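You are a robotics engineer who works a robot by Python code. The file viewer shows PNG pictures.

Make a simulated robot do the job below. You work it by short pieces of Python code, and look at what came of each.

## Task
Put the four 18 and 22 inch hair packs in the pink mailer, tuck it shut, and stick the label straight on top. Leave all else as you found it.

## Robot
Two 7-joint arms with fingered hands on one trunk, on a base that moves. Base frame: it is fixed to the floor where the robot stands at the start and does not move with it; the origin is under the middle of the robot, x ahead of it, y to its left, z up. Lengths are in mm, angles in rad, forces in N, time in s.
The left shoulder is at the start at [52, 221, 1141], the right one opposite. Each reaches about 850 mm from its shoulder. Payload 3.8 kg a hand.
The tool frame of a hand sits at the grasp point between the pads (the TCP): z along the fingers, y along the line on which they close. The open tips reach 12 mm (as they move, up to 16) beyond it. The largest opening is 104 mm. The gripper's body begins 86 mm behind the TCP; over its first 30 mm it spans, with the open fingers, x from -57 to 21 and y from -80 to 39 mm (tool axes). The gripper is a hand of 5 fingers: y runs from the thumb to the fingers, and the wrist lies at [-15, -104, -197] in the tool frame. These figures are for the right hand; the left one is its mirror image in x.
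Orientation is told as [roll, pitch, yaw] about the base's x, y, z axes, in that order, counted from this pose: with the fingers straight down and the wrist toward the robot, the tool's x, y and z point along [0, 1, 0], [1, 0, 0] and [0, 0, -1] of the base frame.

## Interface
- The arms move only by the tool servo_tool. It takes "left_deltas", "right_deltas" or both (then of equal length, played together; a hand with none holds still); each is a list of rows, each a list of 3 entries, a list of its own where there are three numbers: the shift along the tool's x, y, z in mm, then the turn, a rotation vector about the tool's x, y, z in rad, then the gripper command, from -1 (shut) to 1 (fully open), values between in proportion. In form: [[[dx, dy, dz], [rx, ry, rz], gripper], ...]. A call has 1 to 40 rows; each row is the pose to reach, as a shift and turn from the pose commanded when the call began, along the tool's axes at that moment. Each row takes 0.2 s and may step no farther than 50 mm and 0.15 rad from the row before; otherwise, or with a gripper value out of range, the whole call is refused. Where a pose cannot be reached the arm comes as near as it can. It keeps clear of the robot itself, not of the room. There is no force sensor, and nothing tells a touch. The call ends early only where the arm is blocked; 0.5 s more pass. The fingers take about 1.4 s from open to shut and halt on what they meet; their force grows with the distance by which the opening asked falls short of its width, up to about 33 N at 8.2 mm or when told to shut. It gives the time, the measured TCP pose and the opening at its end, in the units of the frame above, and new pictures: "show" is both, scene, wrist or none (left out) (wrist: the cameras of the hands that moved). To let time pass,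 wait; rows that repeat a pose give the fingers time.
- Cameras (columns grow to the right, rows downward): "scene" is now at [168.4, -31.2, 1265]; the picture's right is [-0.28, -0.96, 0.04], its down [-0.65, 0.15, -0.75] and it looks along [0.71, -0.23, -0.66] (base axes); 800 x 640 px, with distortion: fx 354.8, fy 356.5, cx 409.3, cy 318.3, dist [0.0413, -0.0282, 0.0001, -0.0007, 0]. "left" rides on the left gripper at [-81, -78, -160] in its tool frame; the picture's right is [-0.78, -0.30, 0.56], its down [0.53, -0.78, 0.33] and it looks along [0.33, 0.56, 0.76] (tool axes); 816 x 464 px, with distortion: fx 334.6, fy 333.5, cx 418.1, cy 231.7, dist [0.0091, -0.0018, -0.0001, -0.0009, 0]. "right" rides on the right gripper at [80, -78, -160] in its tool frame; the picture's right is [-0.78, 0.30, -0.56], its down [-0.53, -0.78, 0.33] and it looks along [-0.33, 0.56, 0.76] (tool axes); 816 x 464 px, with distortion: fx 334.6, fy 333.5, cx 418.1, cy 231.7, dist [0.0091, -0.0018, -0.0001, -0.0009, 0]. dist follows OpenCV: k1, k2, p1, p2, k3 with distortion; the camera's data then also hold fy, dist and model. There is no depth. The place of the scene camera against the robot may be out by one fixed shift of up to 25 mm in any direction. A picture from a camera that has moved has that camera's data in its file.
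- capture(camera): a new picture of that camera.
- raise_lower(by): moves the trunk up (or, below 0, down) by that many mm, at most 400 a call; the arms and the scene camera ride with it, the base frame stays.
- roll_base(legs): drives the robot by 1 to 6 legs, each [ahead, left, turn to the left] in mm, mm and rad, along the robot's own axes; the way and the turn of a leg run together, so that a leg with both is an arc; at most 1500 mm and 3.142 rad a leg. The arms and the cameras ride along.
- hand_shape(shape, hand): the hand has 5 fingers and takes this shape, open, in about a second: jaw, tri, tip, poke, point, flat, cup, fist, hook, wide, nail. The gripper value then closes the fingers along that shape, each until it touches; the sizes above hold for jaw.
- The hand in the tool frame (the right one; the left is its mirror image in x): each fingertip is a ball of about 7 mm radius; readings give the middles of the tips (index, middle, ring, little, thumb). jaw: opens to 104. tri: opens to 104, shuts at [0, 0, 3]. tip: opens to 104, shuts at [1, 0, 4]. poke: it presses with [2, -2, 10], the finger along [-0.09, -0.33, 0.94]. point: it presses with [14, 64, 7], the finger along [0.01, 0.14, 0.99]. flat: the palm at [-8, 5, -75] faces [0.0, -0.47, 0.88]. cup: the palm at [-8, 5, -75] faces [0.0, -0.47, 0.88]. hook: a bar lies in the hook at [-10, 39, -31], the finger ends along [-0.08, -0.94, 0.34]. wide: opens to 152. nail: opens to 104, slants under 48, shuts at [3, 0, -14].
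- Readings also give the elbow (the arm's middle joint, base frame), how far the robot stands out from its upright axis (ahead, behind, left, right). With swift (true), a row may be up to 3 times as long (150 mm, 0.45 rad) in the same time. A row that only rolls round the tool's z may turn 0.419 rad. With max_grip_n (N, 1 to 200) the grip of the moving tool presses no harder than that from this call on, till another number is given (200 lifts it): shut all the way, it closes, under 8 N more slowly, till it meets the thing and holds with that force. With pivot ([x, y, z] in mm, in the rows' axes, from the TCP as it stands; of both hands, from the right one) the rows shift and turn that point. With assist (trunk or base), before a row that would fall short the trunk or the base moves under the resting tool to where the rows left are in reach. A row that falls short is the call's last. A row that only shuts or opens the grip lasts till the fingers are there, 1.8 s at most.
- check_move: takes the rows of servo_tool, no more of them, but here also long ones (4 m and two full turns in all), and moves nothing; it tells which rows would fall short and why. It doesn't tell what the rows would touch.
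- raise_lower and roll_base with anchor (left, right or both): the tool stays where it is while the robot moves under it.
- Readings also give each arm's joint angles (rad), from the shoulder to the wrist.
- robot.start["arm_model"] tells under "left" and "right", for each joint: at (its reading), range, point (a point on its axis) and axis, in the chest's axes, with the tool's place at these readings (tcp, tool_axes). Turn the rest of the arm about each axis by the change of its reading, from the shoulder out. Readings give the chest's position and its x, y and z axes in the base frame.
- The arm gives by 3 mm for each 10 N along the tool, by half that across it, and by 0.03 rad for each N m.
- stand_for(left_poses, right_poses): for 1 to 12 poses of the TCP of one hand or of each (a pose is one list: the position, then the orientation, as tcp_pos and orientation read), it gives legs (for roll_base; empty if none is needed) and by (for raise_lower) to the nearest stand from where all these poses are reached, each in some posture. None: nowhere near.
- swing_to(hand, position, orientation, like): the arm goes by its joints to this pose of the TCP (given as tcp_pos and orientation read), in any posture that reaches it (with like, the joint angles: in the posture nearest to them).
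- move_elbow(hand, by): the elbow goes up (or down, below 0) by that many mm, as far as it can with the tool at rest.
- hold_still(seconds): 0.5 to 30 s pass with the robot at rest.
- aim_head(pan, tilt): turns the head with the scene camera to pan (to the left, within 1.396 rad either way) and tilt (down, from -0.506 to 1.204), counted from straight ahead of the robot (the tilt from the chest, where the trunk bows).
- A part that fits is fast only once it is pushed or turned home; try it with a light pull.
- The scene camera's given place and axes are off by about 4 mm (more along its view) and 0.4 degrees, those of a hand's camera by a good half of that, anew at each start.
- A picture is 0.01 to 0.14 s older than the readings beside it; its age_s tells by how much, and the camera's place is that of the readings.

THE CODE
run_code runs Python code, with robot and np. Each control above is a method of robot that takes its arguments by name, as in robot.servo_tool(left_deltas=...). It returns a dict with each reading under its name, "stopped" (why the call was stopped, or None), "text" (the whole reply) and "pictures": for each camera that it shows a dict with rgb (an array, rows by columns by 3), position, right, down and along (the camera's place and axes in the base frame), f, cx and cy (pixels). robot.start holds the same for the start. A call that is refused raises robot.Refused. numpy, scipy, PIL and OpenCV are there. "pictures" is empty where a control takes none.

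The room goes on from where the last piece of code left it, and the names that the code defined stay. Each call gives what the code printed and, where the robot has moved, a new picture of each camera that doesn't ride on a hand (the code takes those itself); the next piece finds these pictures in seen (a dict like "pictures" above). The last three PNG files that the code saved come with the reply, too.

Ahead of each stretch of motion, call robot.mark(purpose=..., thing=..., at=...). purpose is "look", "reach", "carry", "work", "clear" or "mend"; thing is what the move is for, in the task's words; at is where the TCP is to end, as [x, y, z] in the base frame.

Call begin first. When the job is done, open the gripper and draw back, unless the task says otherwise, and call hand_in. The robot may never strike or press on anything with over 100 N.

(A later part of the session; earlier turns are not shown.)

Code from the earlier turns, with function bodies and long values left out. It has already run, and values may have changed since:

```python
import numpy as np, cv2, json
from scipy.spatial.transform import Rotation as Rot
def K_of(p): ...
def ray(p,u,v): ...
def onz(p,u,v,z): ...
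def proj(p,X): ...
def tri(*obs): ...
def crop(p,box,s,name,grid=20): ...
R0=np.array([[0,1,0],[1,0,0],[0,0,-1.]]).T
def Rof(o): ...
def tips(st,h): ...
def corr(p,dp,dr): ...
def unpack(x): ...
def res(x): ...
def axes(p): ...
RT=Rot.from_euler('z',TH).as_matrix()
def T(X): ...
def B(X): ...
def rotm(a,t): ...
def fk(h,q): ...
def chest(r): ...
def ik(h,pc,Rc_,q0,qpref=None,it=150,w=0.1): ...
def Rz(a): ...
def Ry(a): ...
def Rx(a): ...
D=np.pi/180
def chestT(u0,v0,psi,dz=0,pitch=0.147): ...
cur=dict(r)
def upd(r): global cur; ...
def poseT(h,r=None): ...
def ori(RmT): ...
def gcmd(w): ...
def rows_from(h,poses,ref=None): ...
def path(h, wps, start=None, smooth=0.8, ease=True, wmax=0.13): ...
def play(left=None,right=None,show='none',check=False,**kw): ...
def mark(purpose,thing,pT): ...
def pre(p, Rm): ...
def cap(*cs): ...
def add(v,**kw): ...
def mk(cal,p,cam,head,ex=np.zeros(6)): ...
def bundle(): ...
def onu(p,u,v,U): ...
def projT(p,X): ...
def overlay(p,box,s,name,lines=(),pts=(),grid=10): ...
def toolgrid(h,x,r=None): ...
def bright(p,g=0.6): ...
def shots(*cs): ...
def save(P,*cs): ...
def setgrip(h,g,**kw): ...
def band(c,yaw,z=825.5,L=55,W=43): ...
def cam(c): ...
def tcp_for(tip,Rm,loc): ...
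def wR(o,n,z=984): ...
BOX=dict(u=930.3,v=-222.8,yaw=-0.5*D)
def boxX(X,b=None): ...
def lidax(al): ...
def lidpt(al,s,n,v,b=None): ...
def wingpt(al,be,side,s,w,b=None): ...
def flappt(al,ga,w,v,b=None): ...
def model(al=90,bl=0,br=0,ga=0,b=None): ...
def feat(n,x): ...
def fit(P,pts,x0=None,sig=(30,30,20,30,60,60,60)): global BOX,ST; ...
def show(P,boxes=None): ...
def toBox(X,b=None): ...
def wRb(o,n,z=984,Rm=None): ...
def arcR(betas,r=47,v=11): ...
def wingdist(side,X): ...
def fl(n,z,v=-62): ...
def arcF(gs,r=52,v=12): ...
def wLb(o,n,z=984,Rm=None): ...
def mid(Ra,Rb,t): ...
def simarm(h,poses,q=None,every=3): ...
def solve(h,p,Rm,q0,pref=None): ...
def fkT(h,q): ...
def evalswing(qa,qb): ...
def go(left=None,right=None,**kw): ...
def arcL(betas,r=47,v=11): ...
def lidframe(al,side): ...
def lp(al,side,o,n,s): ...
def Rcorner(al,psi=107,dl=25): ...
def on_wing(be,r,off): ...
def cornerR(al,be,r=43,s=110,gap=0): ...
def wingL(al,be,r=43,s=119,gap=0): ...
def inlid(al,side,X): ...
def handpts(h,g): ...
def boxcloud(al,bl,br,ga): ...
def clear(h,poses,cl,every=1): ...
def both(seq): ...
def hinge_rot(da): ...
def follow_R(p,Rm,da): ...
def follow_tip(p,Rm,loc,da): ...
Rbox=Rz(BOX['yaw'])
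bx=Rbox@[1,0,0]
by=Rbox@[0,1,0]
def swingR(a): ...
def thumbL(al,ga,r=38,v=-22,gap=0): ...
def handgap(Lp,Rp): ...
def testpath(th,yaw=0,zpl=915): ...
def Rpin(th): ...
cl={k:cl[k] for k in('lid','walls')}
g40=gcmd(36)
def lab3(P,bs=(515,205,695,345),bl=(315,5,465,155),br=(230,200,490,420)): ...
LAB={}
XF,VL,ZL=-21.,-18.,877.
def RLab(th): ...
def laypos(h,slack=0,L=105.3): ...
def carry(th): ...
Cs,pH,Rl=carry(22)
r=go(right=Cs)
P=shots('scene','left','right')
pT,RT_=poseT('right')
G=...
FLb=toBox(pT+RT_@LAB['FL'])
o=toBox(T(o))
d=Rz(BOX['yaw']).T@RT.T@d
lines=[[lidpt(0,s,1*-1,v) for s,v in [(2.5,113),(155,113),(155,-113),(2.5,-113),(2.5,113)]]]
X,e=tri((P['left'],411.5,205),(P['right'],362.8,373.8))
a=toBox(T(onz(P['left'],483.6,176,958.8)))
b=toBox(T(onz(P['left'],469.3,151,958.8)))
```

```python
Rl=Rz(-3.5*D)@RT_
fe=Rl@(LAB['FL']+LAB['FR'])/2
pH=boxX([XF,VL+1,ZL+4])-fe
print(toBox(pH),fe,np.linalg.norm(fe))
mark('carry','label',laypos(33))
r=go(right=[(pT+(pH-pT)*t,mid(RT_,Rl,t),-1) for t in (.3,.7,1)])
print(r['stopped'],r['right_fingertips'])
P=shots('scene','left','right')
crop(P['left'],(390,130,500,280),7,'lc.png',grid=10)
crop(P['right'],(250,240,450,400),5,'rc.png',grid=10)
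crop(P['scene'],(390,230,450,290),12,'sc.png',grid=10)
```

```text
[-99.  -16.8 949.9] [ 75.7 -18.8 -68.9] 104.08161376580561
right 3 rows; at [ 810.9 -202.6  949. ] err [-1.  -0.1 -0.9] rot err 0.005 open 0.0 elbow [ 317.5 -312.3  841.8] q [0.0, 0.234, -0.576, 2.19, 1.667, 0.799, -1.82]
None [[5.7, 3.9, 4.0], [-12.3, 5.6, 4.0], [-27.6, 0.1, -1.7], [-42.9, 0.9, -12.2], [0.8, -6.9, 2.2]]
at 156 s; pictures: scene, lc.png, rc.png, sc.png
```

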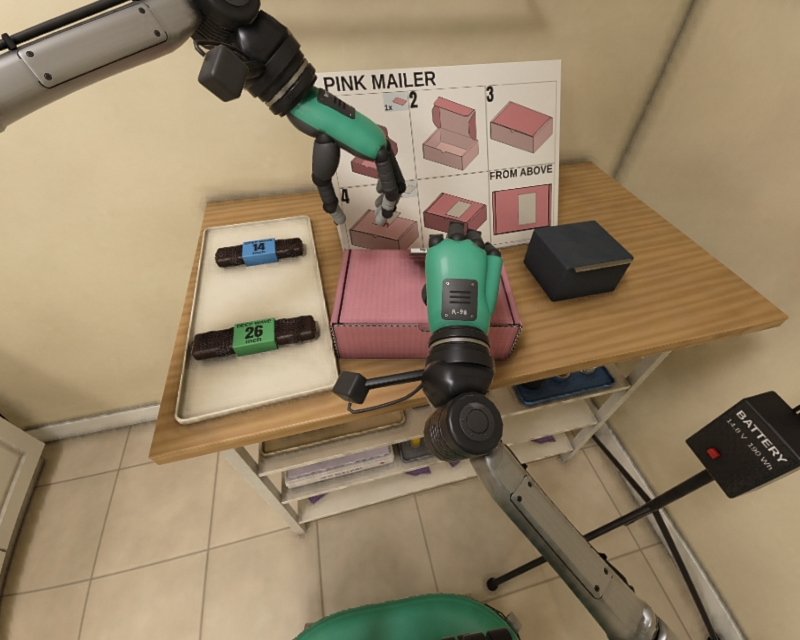

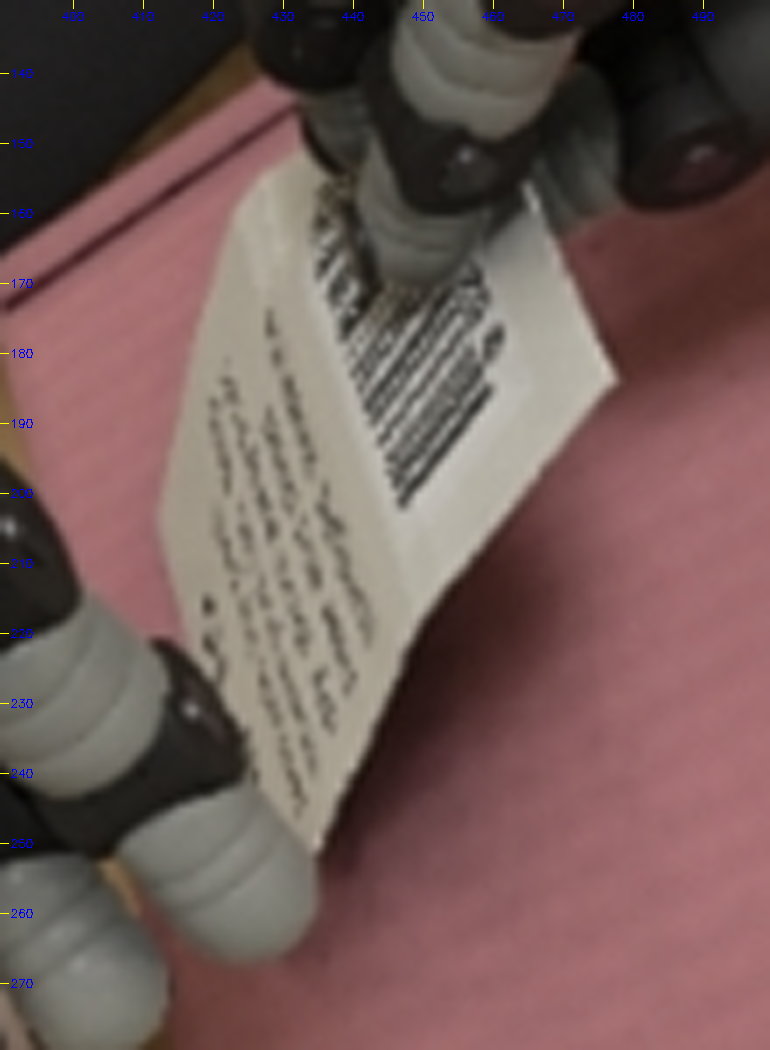

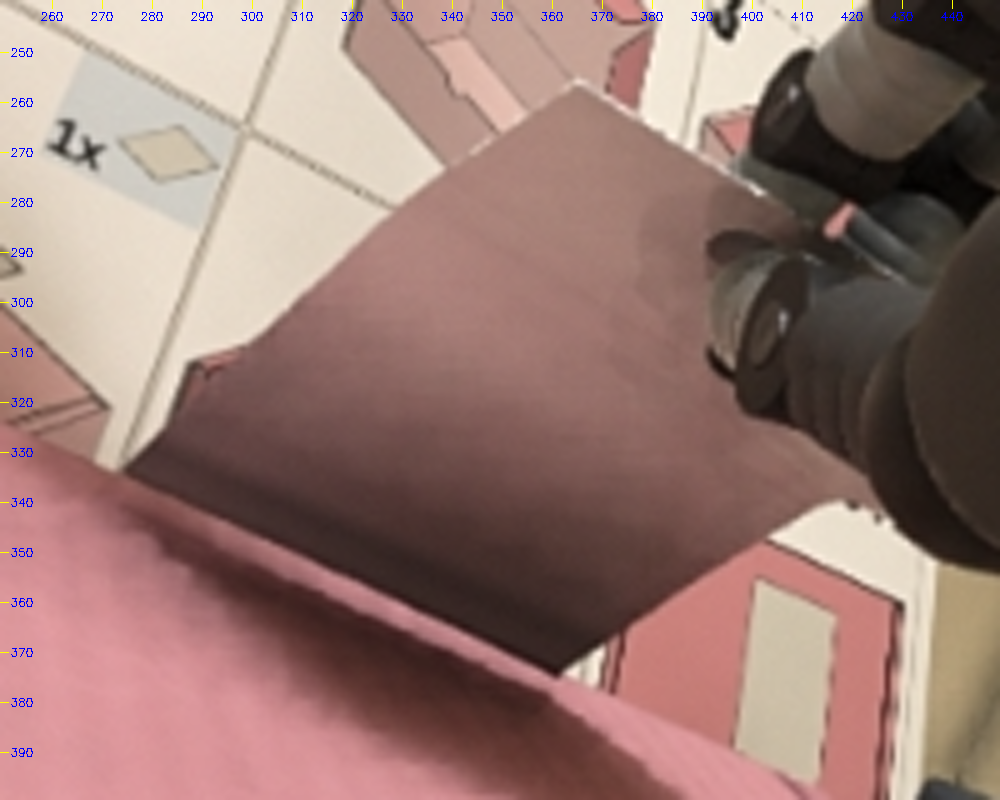

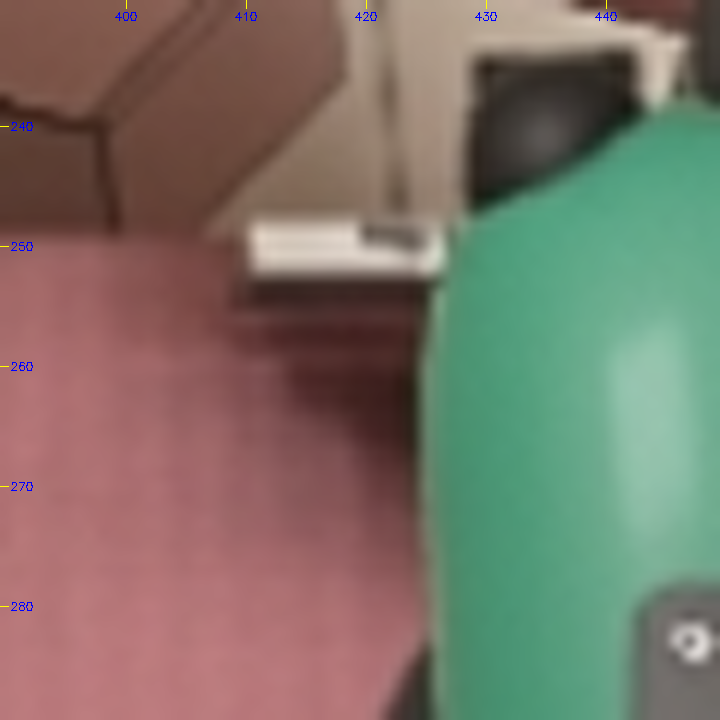

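```python
pT,RT_=poseT('right')
for k,o in {'FR':[('left',412,203),('right',361,374.5)],'NL':[('left',477.8,184),('right',365,256)],'FL':[('scene',409,255.5),('right',273.8,334)]}.items():
    X,e=tri(*[(P[c],u,v) for c,u,v in o]); print(k,toBox(T(X)).round(1),np.round(e,1))
print(toBox(pT))
def lay(h,dx): return boxX([XF-dx,toBox(pT)[1],ZL+h])
Rs=[(lay(h,dx),Rl,-1) for h,dx in [(69,78.3),(64,82.5),(56,88.5),(47,94),(39,97),(33,98),(31,98.3)]]
pl0,Rl0=poseT('left')
RpL=Rbox@Rz(-88*D)@R0
Ls=path('left',[(boxX([-42,30,955]),None,None,22),(boxX([-37,-17,915]),RpL,None,16)])
print(len(Ls),handgap(Ls+[(boxX([-37,-17,885.5]),RpL,g40)],Rs))
print(play(left=Ls+[(boxX([-37,-17,885.5]),RpL,g40)],right=Rs,check=True))
clear('right',Rs[-1:]+[(Rs[-1][0],Rl,gcmd(12))],{k:cl[k] for k in('lid','walls','table')})
```

```text
FR [-20.6 -56.1 879.6] [1.1 1.1]
NL [-106.8   19.6  952.5] [0.4 0.4]
FL [-20.9  20.9 880. ] [0.5 0.5]
[-100.   -17.2  949. ]
9 [39, 38, 45, 52, 55, 57, 57, 58, 59, 60]
every row is in reach
left fingertips at the last pose, as now bent (base frame): [[739.0, -505.0, 881.0], [754.0, -514.0, 881.0], [768.0, -522.0, 885.0], [780.0, -532.0, 897.0], [770.0, -464.0, 882.0]]
right fingertips at the last pose, as now bent (base frame): [[695.0, -440.0, 911.0], [685.0, -455.0, 912.0], [671.0, -463.0, 909.0], [654.0, -471.0, 914.0], [687.0, -442.0, 902.0]]
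0 {'lid': 8, 'walls': 13, 'table': 77}
1 {'lid': 3, 'walls': 8, 'table': 77}
at 156 s; pictures: scene
```

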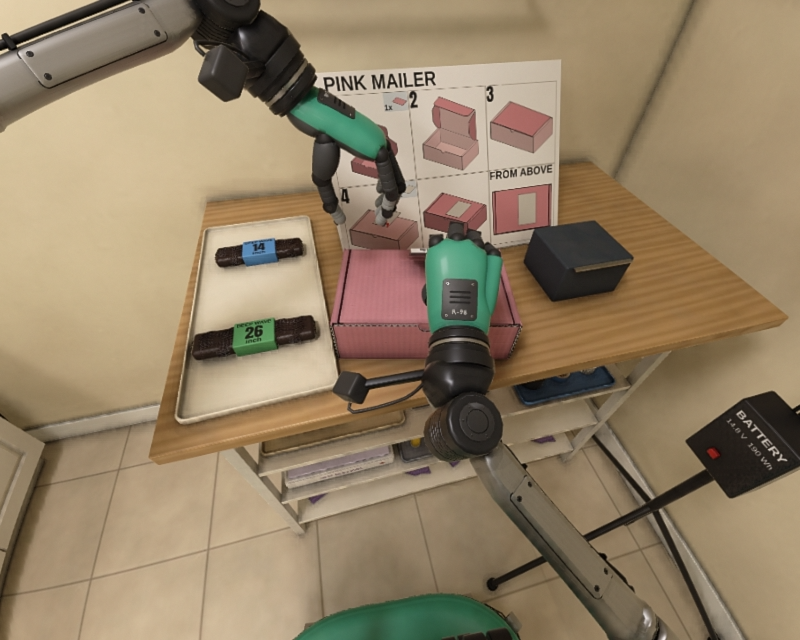

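```python
mark('carry','label',Rs[-1][0])
r=go(left=Ls,right=Rs)
print(r['stopped'],r['right_fingertips'])
P=shots('scene','left','right')
lab3(P,(360,200,520,340),(330,130,650,464),(220,200,480,420))
```

```text
left 9 rows; at [ 871.4 -219.6  914.5] err [-0.7 -2.1 -0.5] rot err 0.008 open 36.9 elbow [ 683.5  120.9 1106.7] q [1.649, 0.023, -1.449, 0.84, 1.932, -1.19, -0.948]
right 9 rows; at [ 792.5 -198.7  908.3] err [ 0.3 -0.7  0.3] rot err 0.004 open 0.0 elbow [ 300.3 -324.7  843.6] q [-0.065, 0.288, -0.611, 2.143, 1.524, 0.838, -1.641]
None [[5.7, 3.9, 4.0], [-10.7, 5.7, 4.0], [-27.6, 0.1, -1.7], [-42.9, 0.9, -12.2], [0.8, -6.9, 2.2]]
at 158 s; pictures: scene, sc.png, lc.png, rc.png
```

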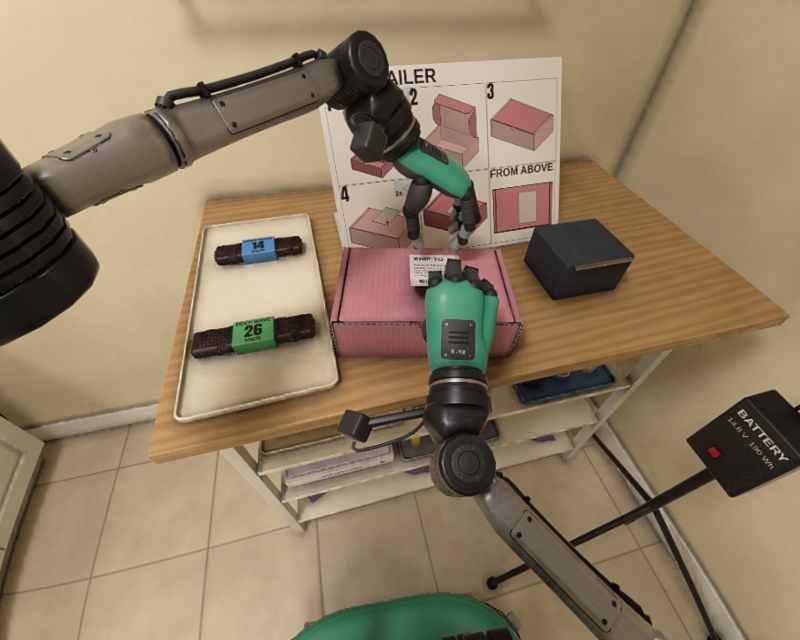

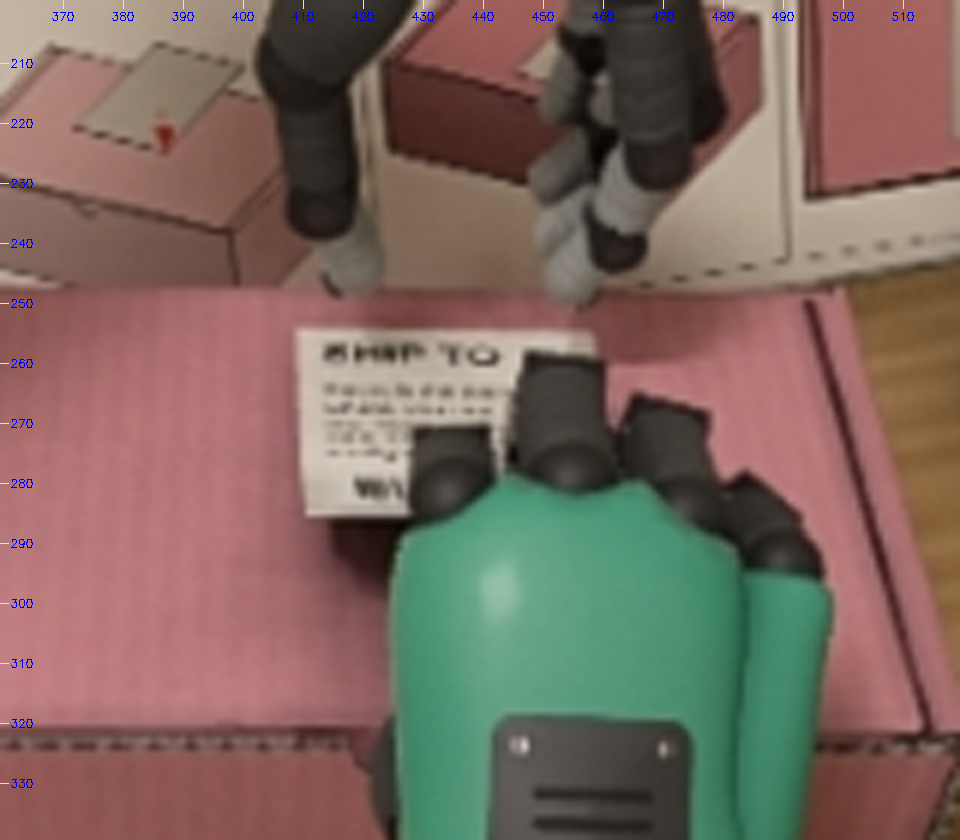

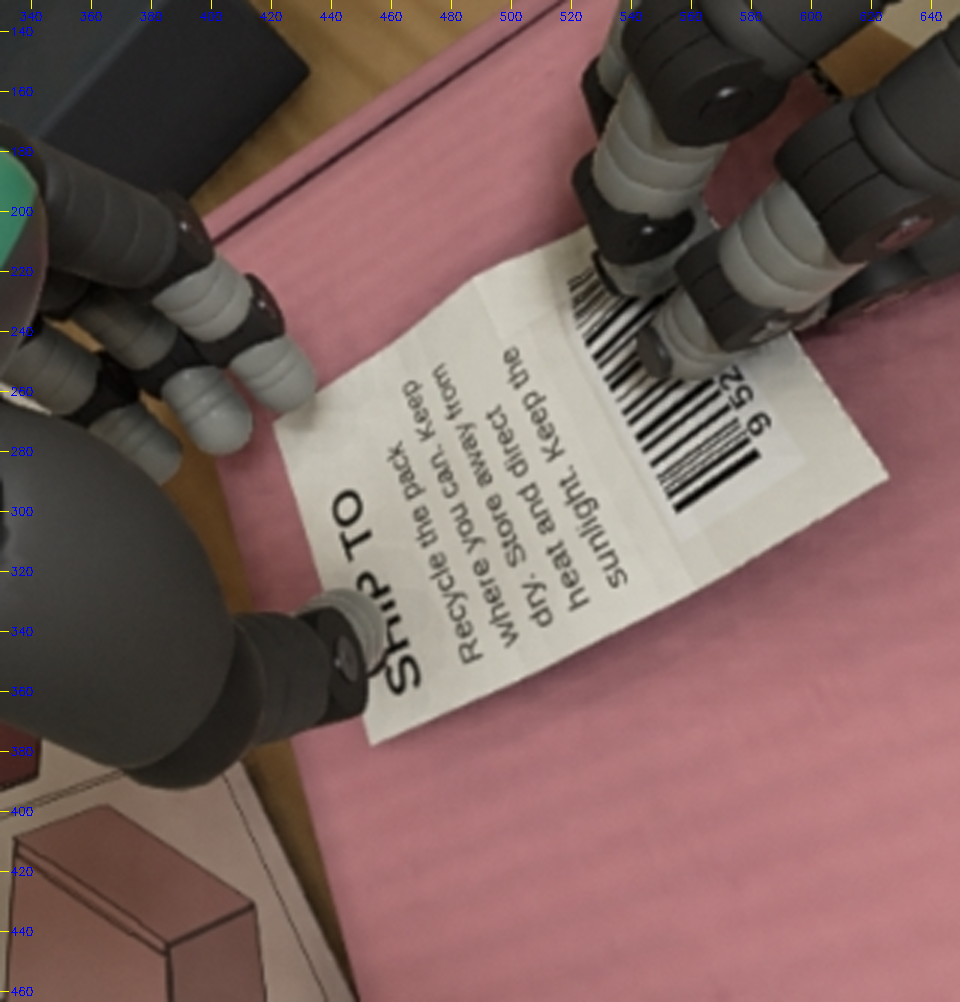

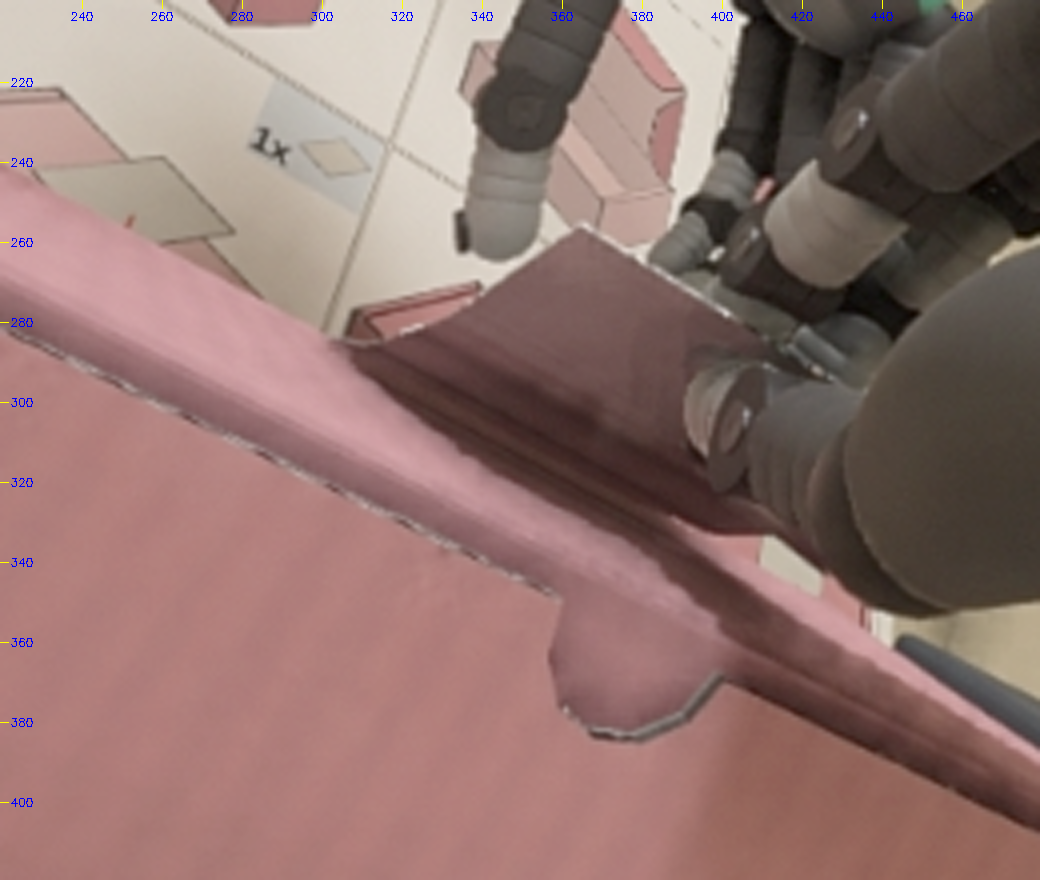

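```python
def bz(c,u,v,z=877): return toBox(T(onz(P[c],u,v,z)))
def ang(a,b): return round(float(np.degrees(np.arctan2(b[0]-a[0],a[1]-b[1]))),2)
a,b=bz('left',453,378),bz('left',420.5,270.5); print('far edge',a.round(1),b.round(1),ang(a,b))
a,b=bz('left',448.5,463),bz('left',403,300); print('hinge',a.round(1),b.round(1),ang(a,b))
X,e=tri((P['left'],626,289),(P['right'],365.3,255.7),(P['scene'],410.3,285.7)); print('NL',toBox(T(X)).round(1),np.round(e,1))
print([toBox(T(x)).round(1).tolist() for x in tips(cur,'left')], toBox(poseT('left')[0]))
```

```text
far edge [-18.6  20.  877. ] [-19.3 -55.5 877. ] -0.56
hinge [  0.1  59.9 877. ] [  1.6 -41.7 877. ] 0.86
NL [-126.    20.7  912. ] [0.7 0.3 0.9]
[[-42.2, -44.9, 910.3], [-25.1, -44.4, 910.3], [-7.9, -42.7, 914.9], [6.9, -45.5, 927.2], [-37.9, 7.1, 911.7]] [-37.1 -19.2 914.5]
at 158 s; pictures: none, as the robot has not moved
```

```python
def dab(x,z=884.3,v=-17.5): return boxX([x,v,z])
Ls=[(dab(-37,z),RpL,g40) for z in (906,896,889,885.5,884.3,884.3)]
mark('work','label',Ls[-1][0])
r=go(left=Ls)
print(r['stopped'],[toBox(T(x)).round(1).tolist() for x in tips(cur,'left')])
P=shots('scene','left','right')
lab3(P,(360,200,520,340),(330,100,680,434),(220,200,480,420))
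```

```text
left 6 rows; at [ 872.6 -216.8  888. ] err [0.6 1.2 3.7] rot err 0.006 open 37.6 elbow [ 682.8  115.9 1097.9] q [1.609, 0.005, -1.473, 0.784, 1.957, -1.168, -1.014]
None [[-41.9, -41.8, 884.0], [-24.8, -41.5, 883.9], [-7.5, -39.8, 888.3], [7.3, -42.7, 900.5], [-37.3, 10.0, 885.0]]
at 160 s; pictures: scene, sc.png, lc.png, rc.png
```

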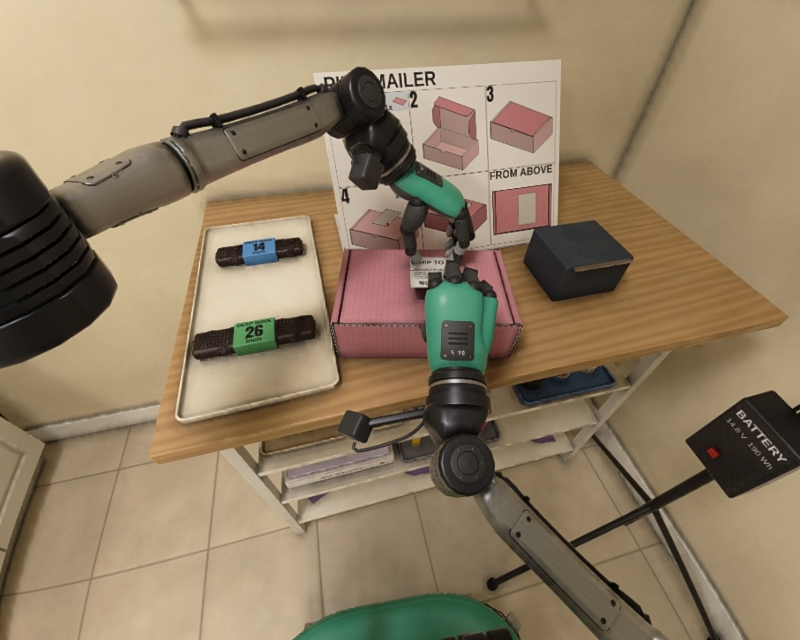

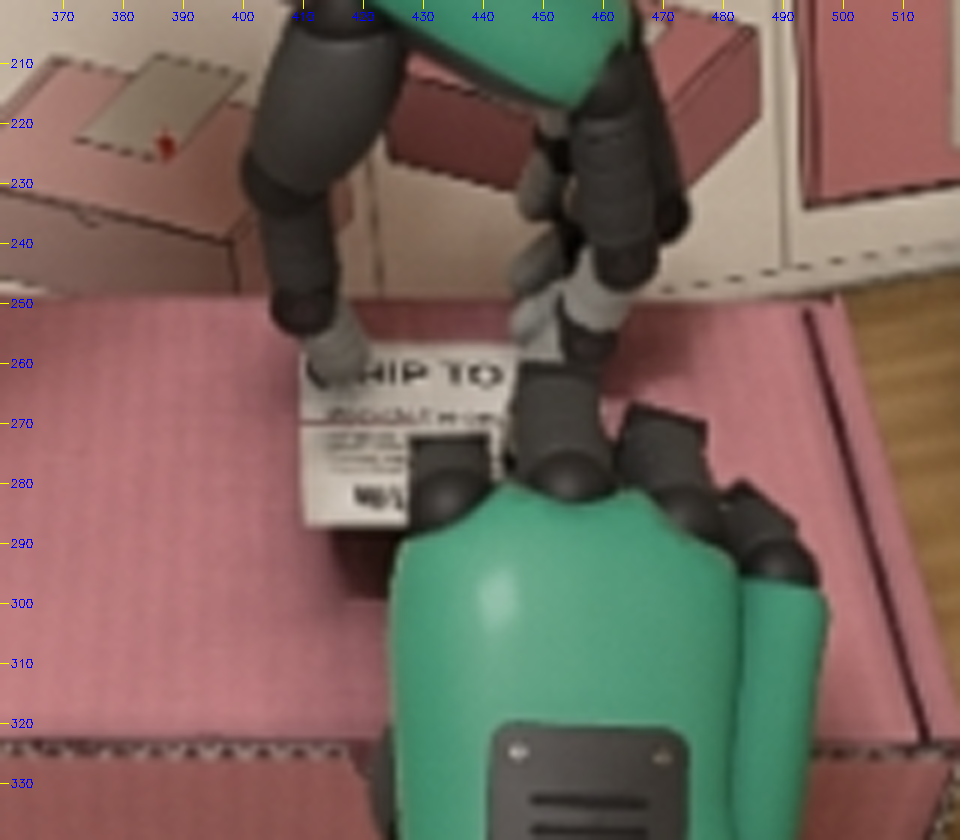

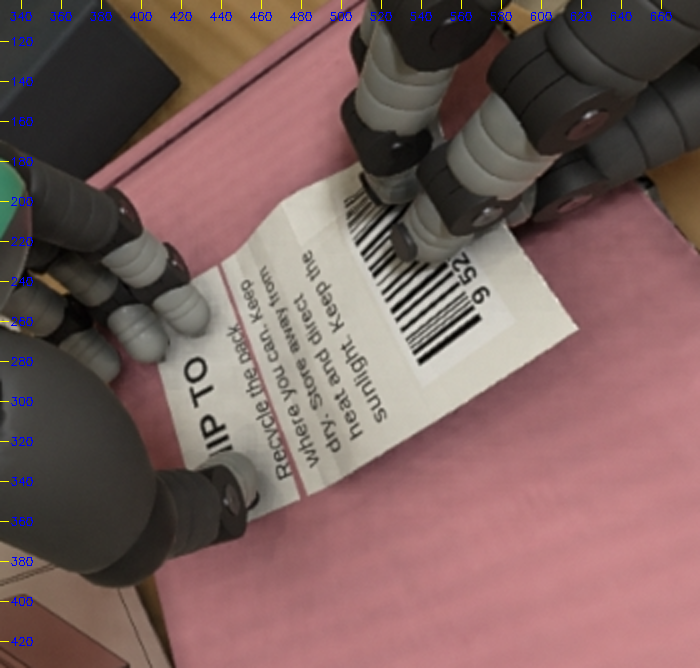

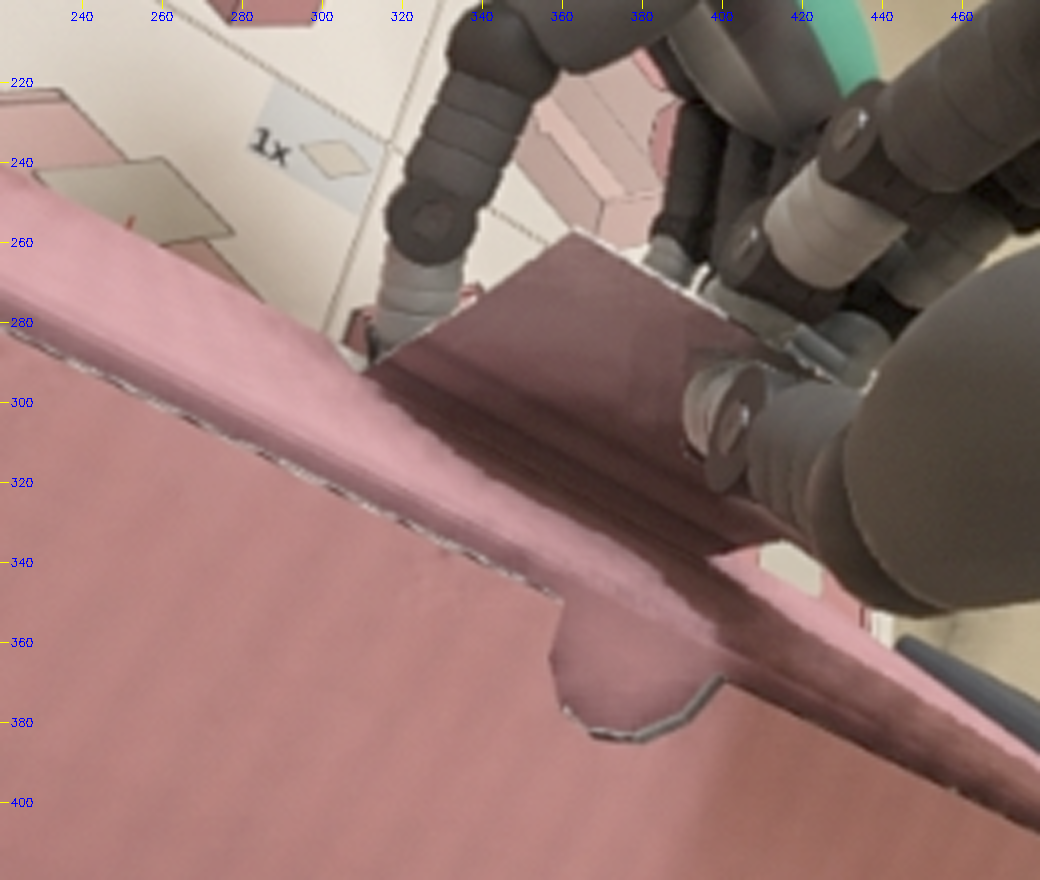

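```python
pT,RT_=poseT('right')
g12=gcmd(12)
Rs=[(pT+[0,0,1],RT_,gcmd(8)),(pT+[0,0,2],RT_,g12),(pT-bx*5+[0,0,2.5],RT_,g12),(pT-bx*15+[0,0,3],RT_,g12),(pT-bx*29+[0,0,4],RT_,gcmd(16)),(pT-bx*41-by*5+[0,0,6],RT_,gcmd(20)),(pT-bx*46-by*12+[0,0,8],RT_,gcmd(24))]
mark('clear','label',Rs[-1][0])
r=go(right=Rs)
print(r['stopped'])
P=shots('scene','left','right')
lab3(P,(360,200,520,340),(330,100,680,434),(220,200,480,420))
```

```text
right 7 rows; at [ 744.2 -198.2  915.9] err [-0.9  1.  -0.3] rot err 0.0 open 25.3 elbow [ 262.9 -343.3  859.4] q [-0.202, 0.356, -0.644, 2.269, 1.449, 0.887, -1.621]
None
at 162 s; pictures: scene, sc.png, lc.png, rc.png
```

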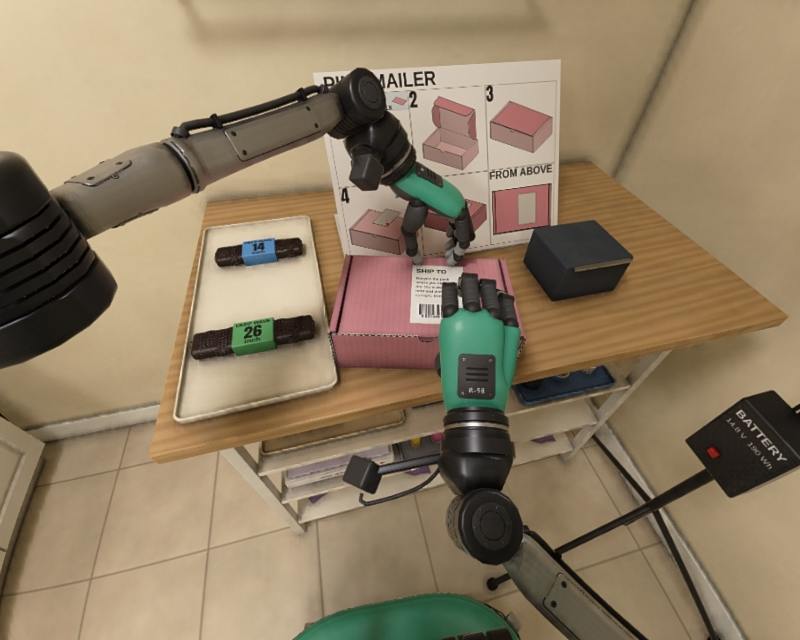

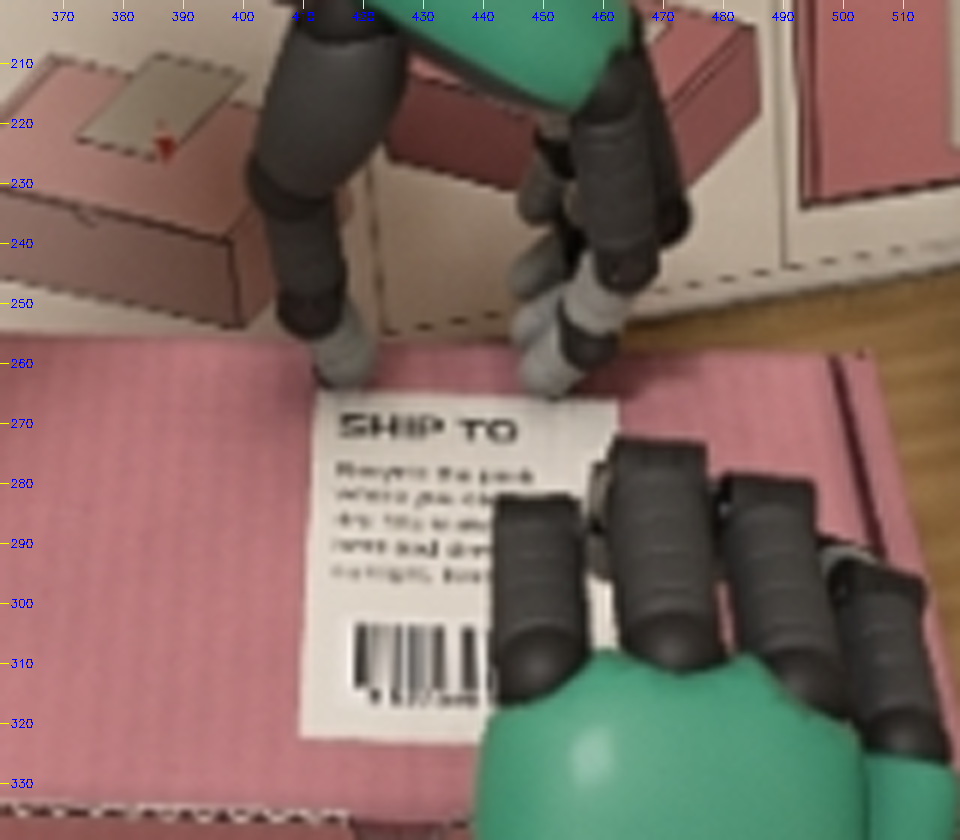

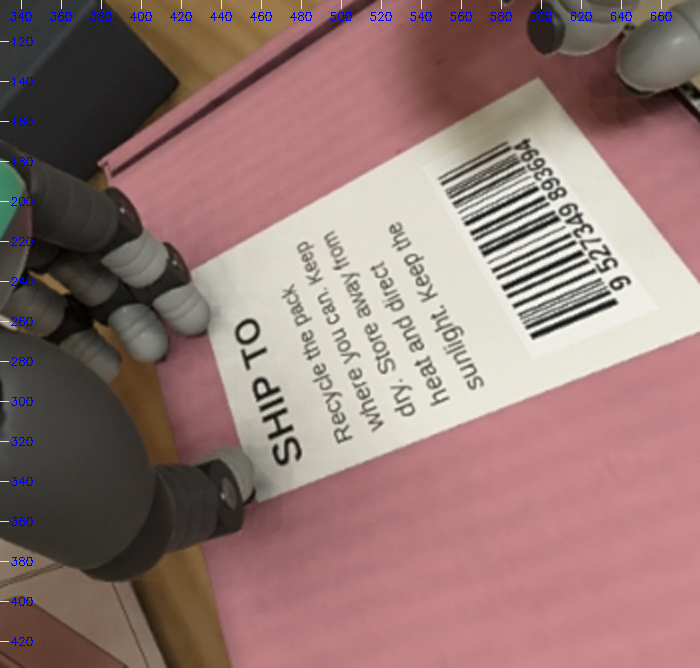

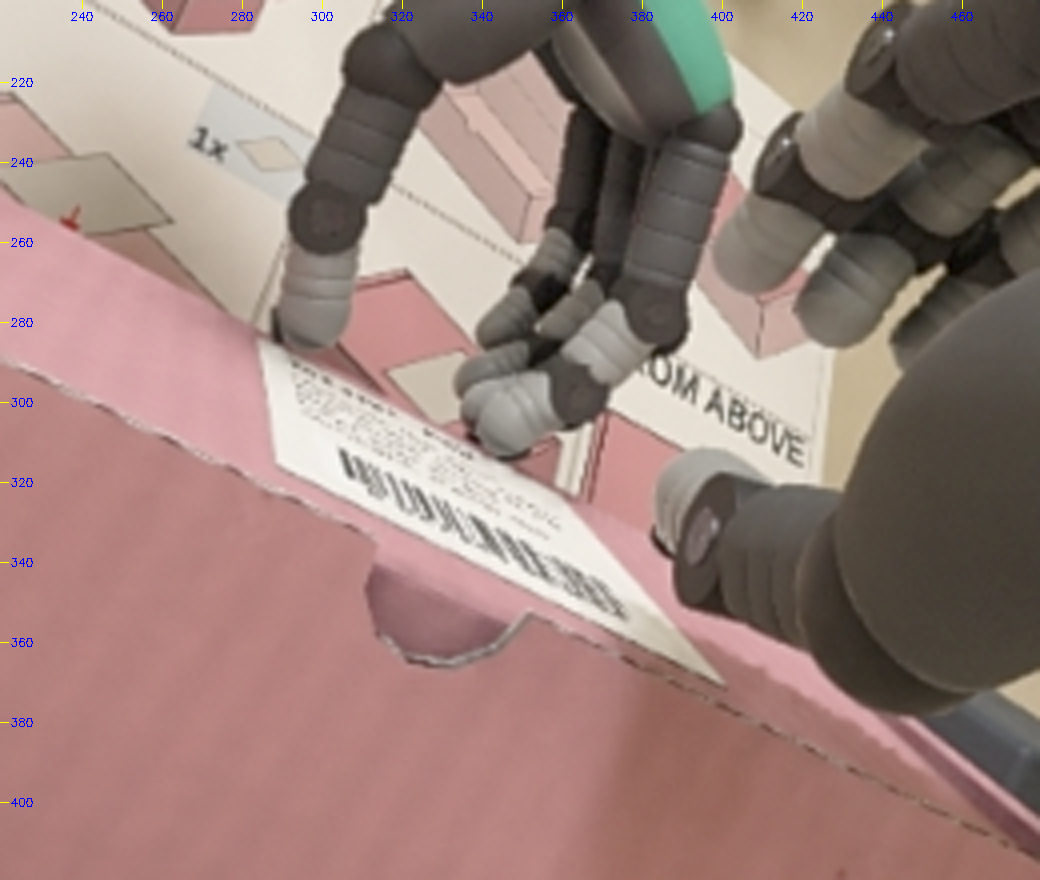

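```python
print([toBox(T(x)).round(1).tolist() for x in tips(cur,'left')], toBox(poseT('left')[0]),cur['left_opening'])
print([toBox(T(x)).round(1).tolist() for x in tips(cur,'right')])
crop(P['scene'],(160,200,540,435),3,'sc.png',grid=20)
save(P,'left','right')
```

```text
[[-42.0, -43.0, 882.9], [-24.9, -42.3, 884.6], [-7.7, -41.0, 887.2], [7.2, -43.8, 899.4], [-38.5, 8.2, 883.9]] [-36.8 -17.4 886.9] 36.7
[[-155.0, -23.6, 932.3], [-156.0, -39.9, 931.8], [-159.8, -56.4, 934.3], [-169.9, -71.6, 941.0], [-171.5, -28.6, 897.1]]
at 162 s; pictures: sc.png, left.png, right.png
```

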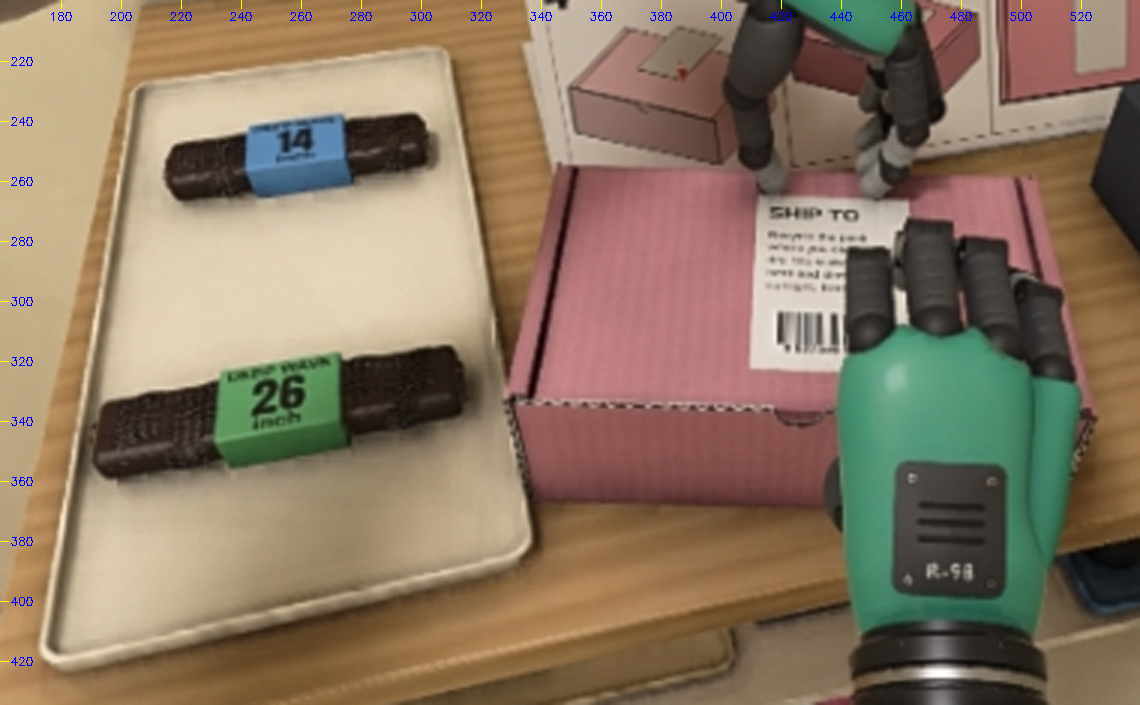

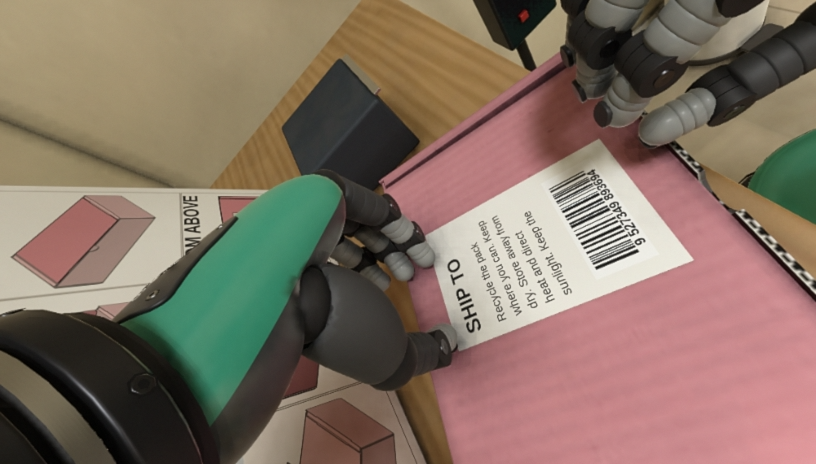

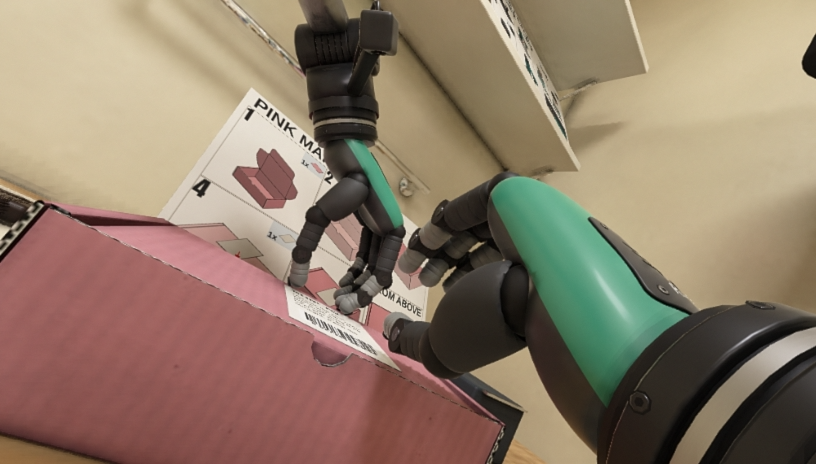

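```python
crop(P['right'],(0,180,300,340),4,'rc.png',grid=20)
crop(P['right'],(270,260,540,464),4,'rc2.png',grid=20)
crop(P['left'],(370,30,816,400),3,'lc.png',grid=20)
```

```text
at 162 s; pictures: rc.png, rc2.png, lc.png
```

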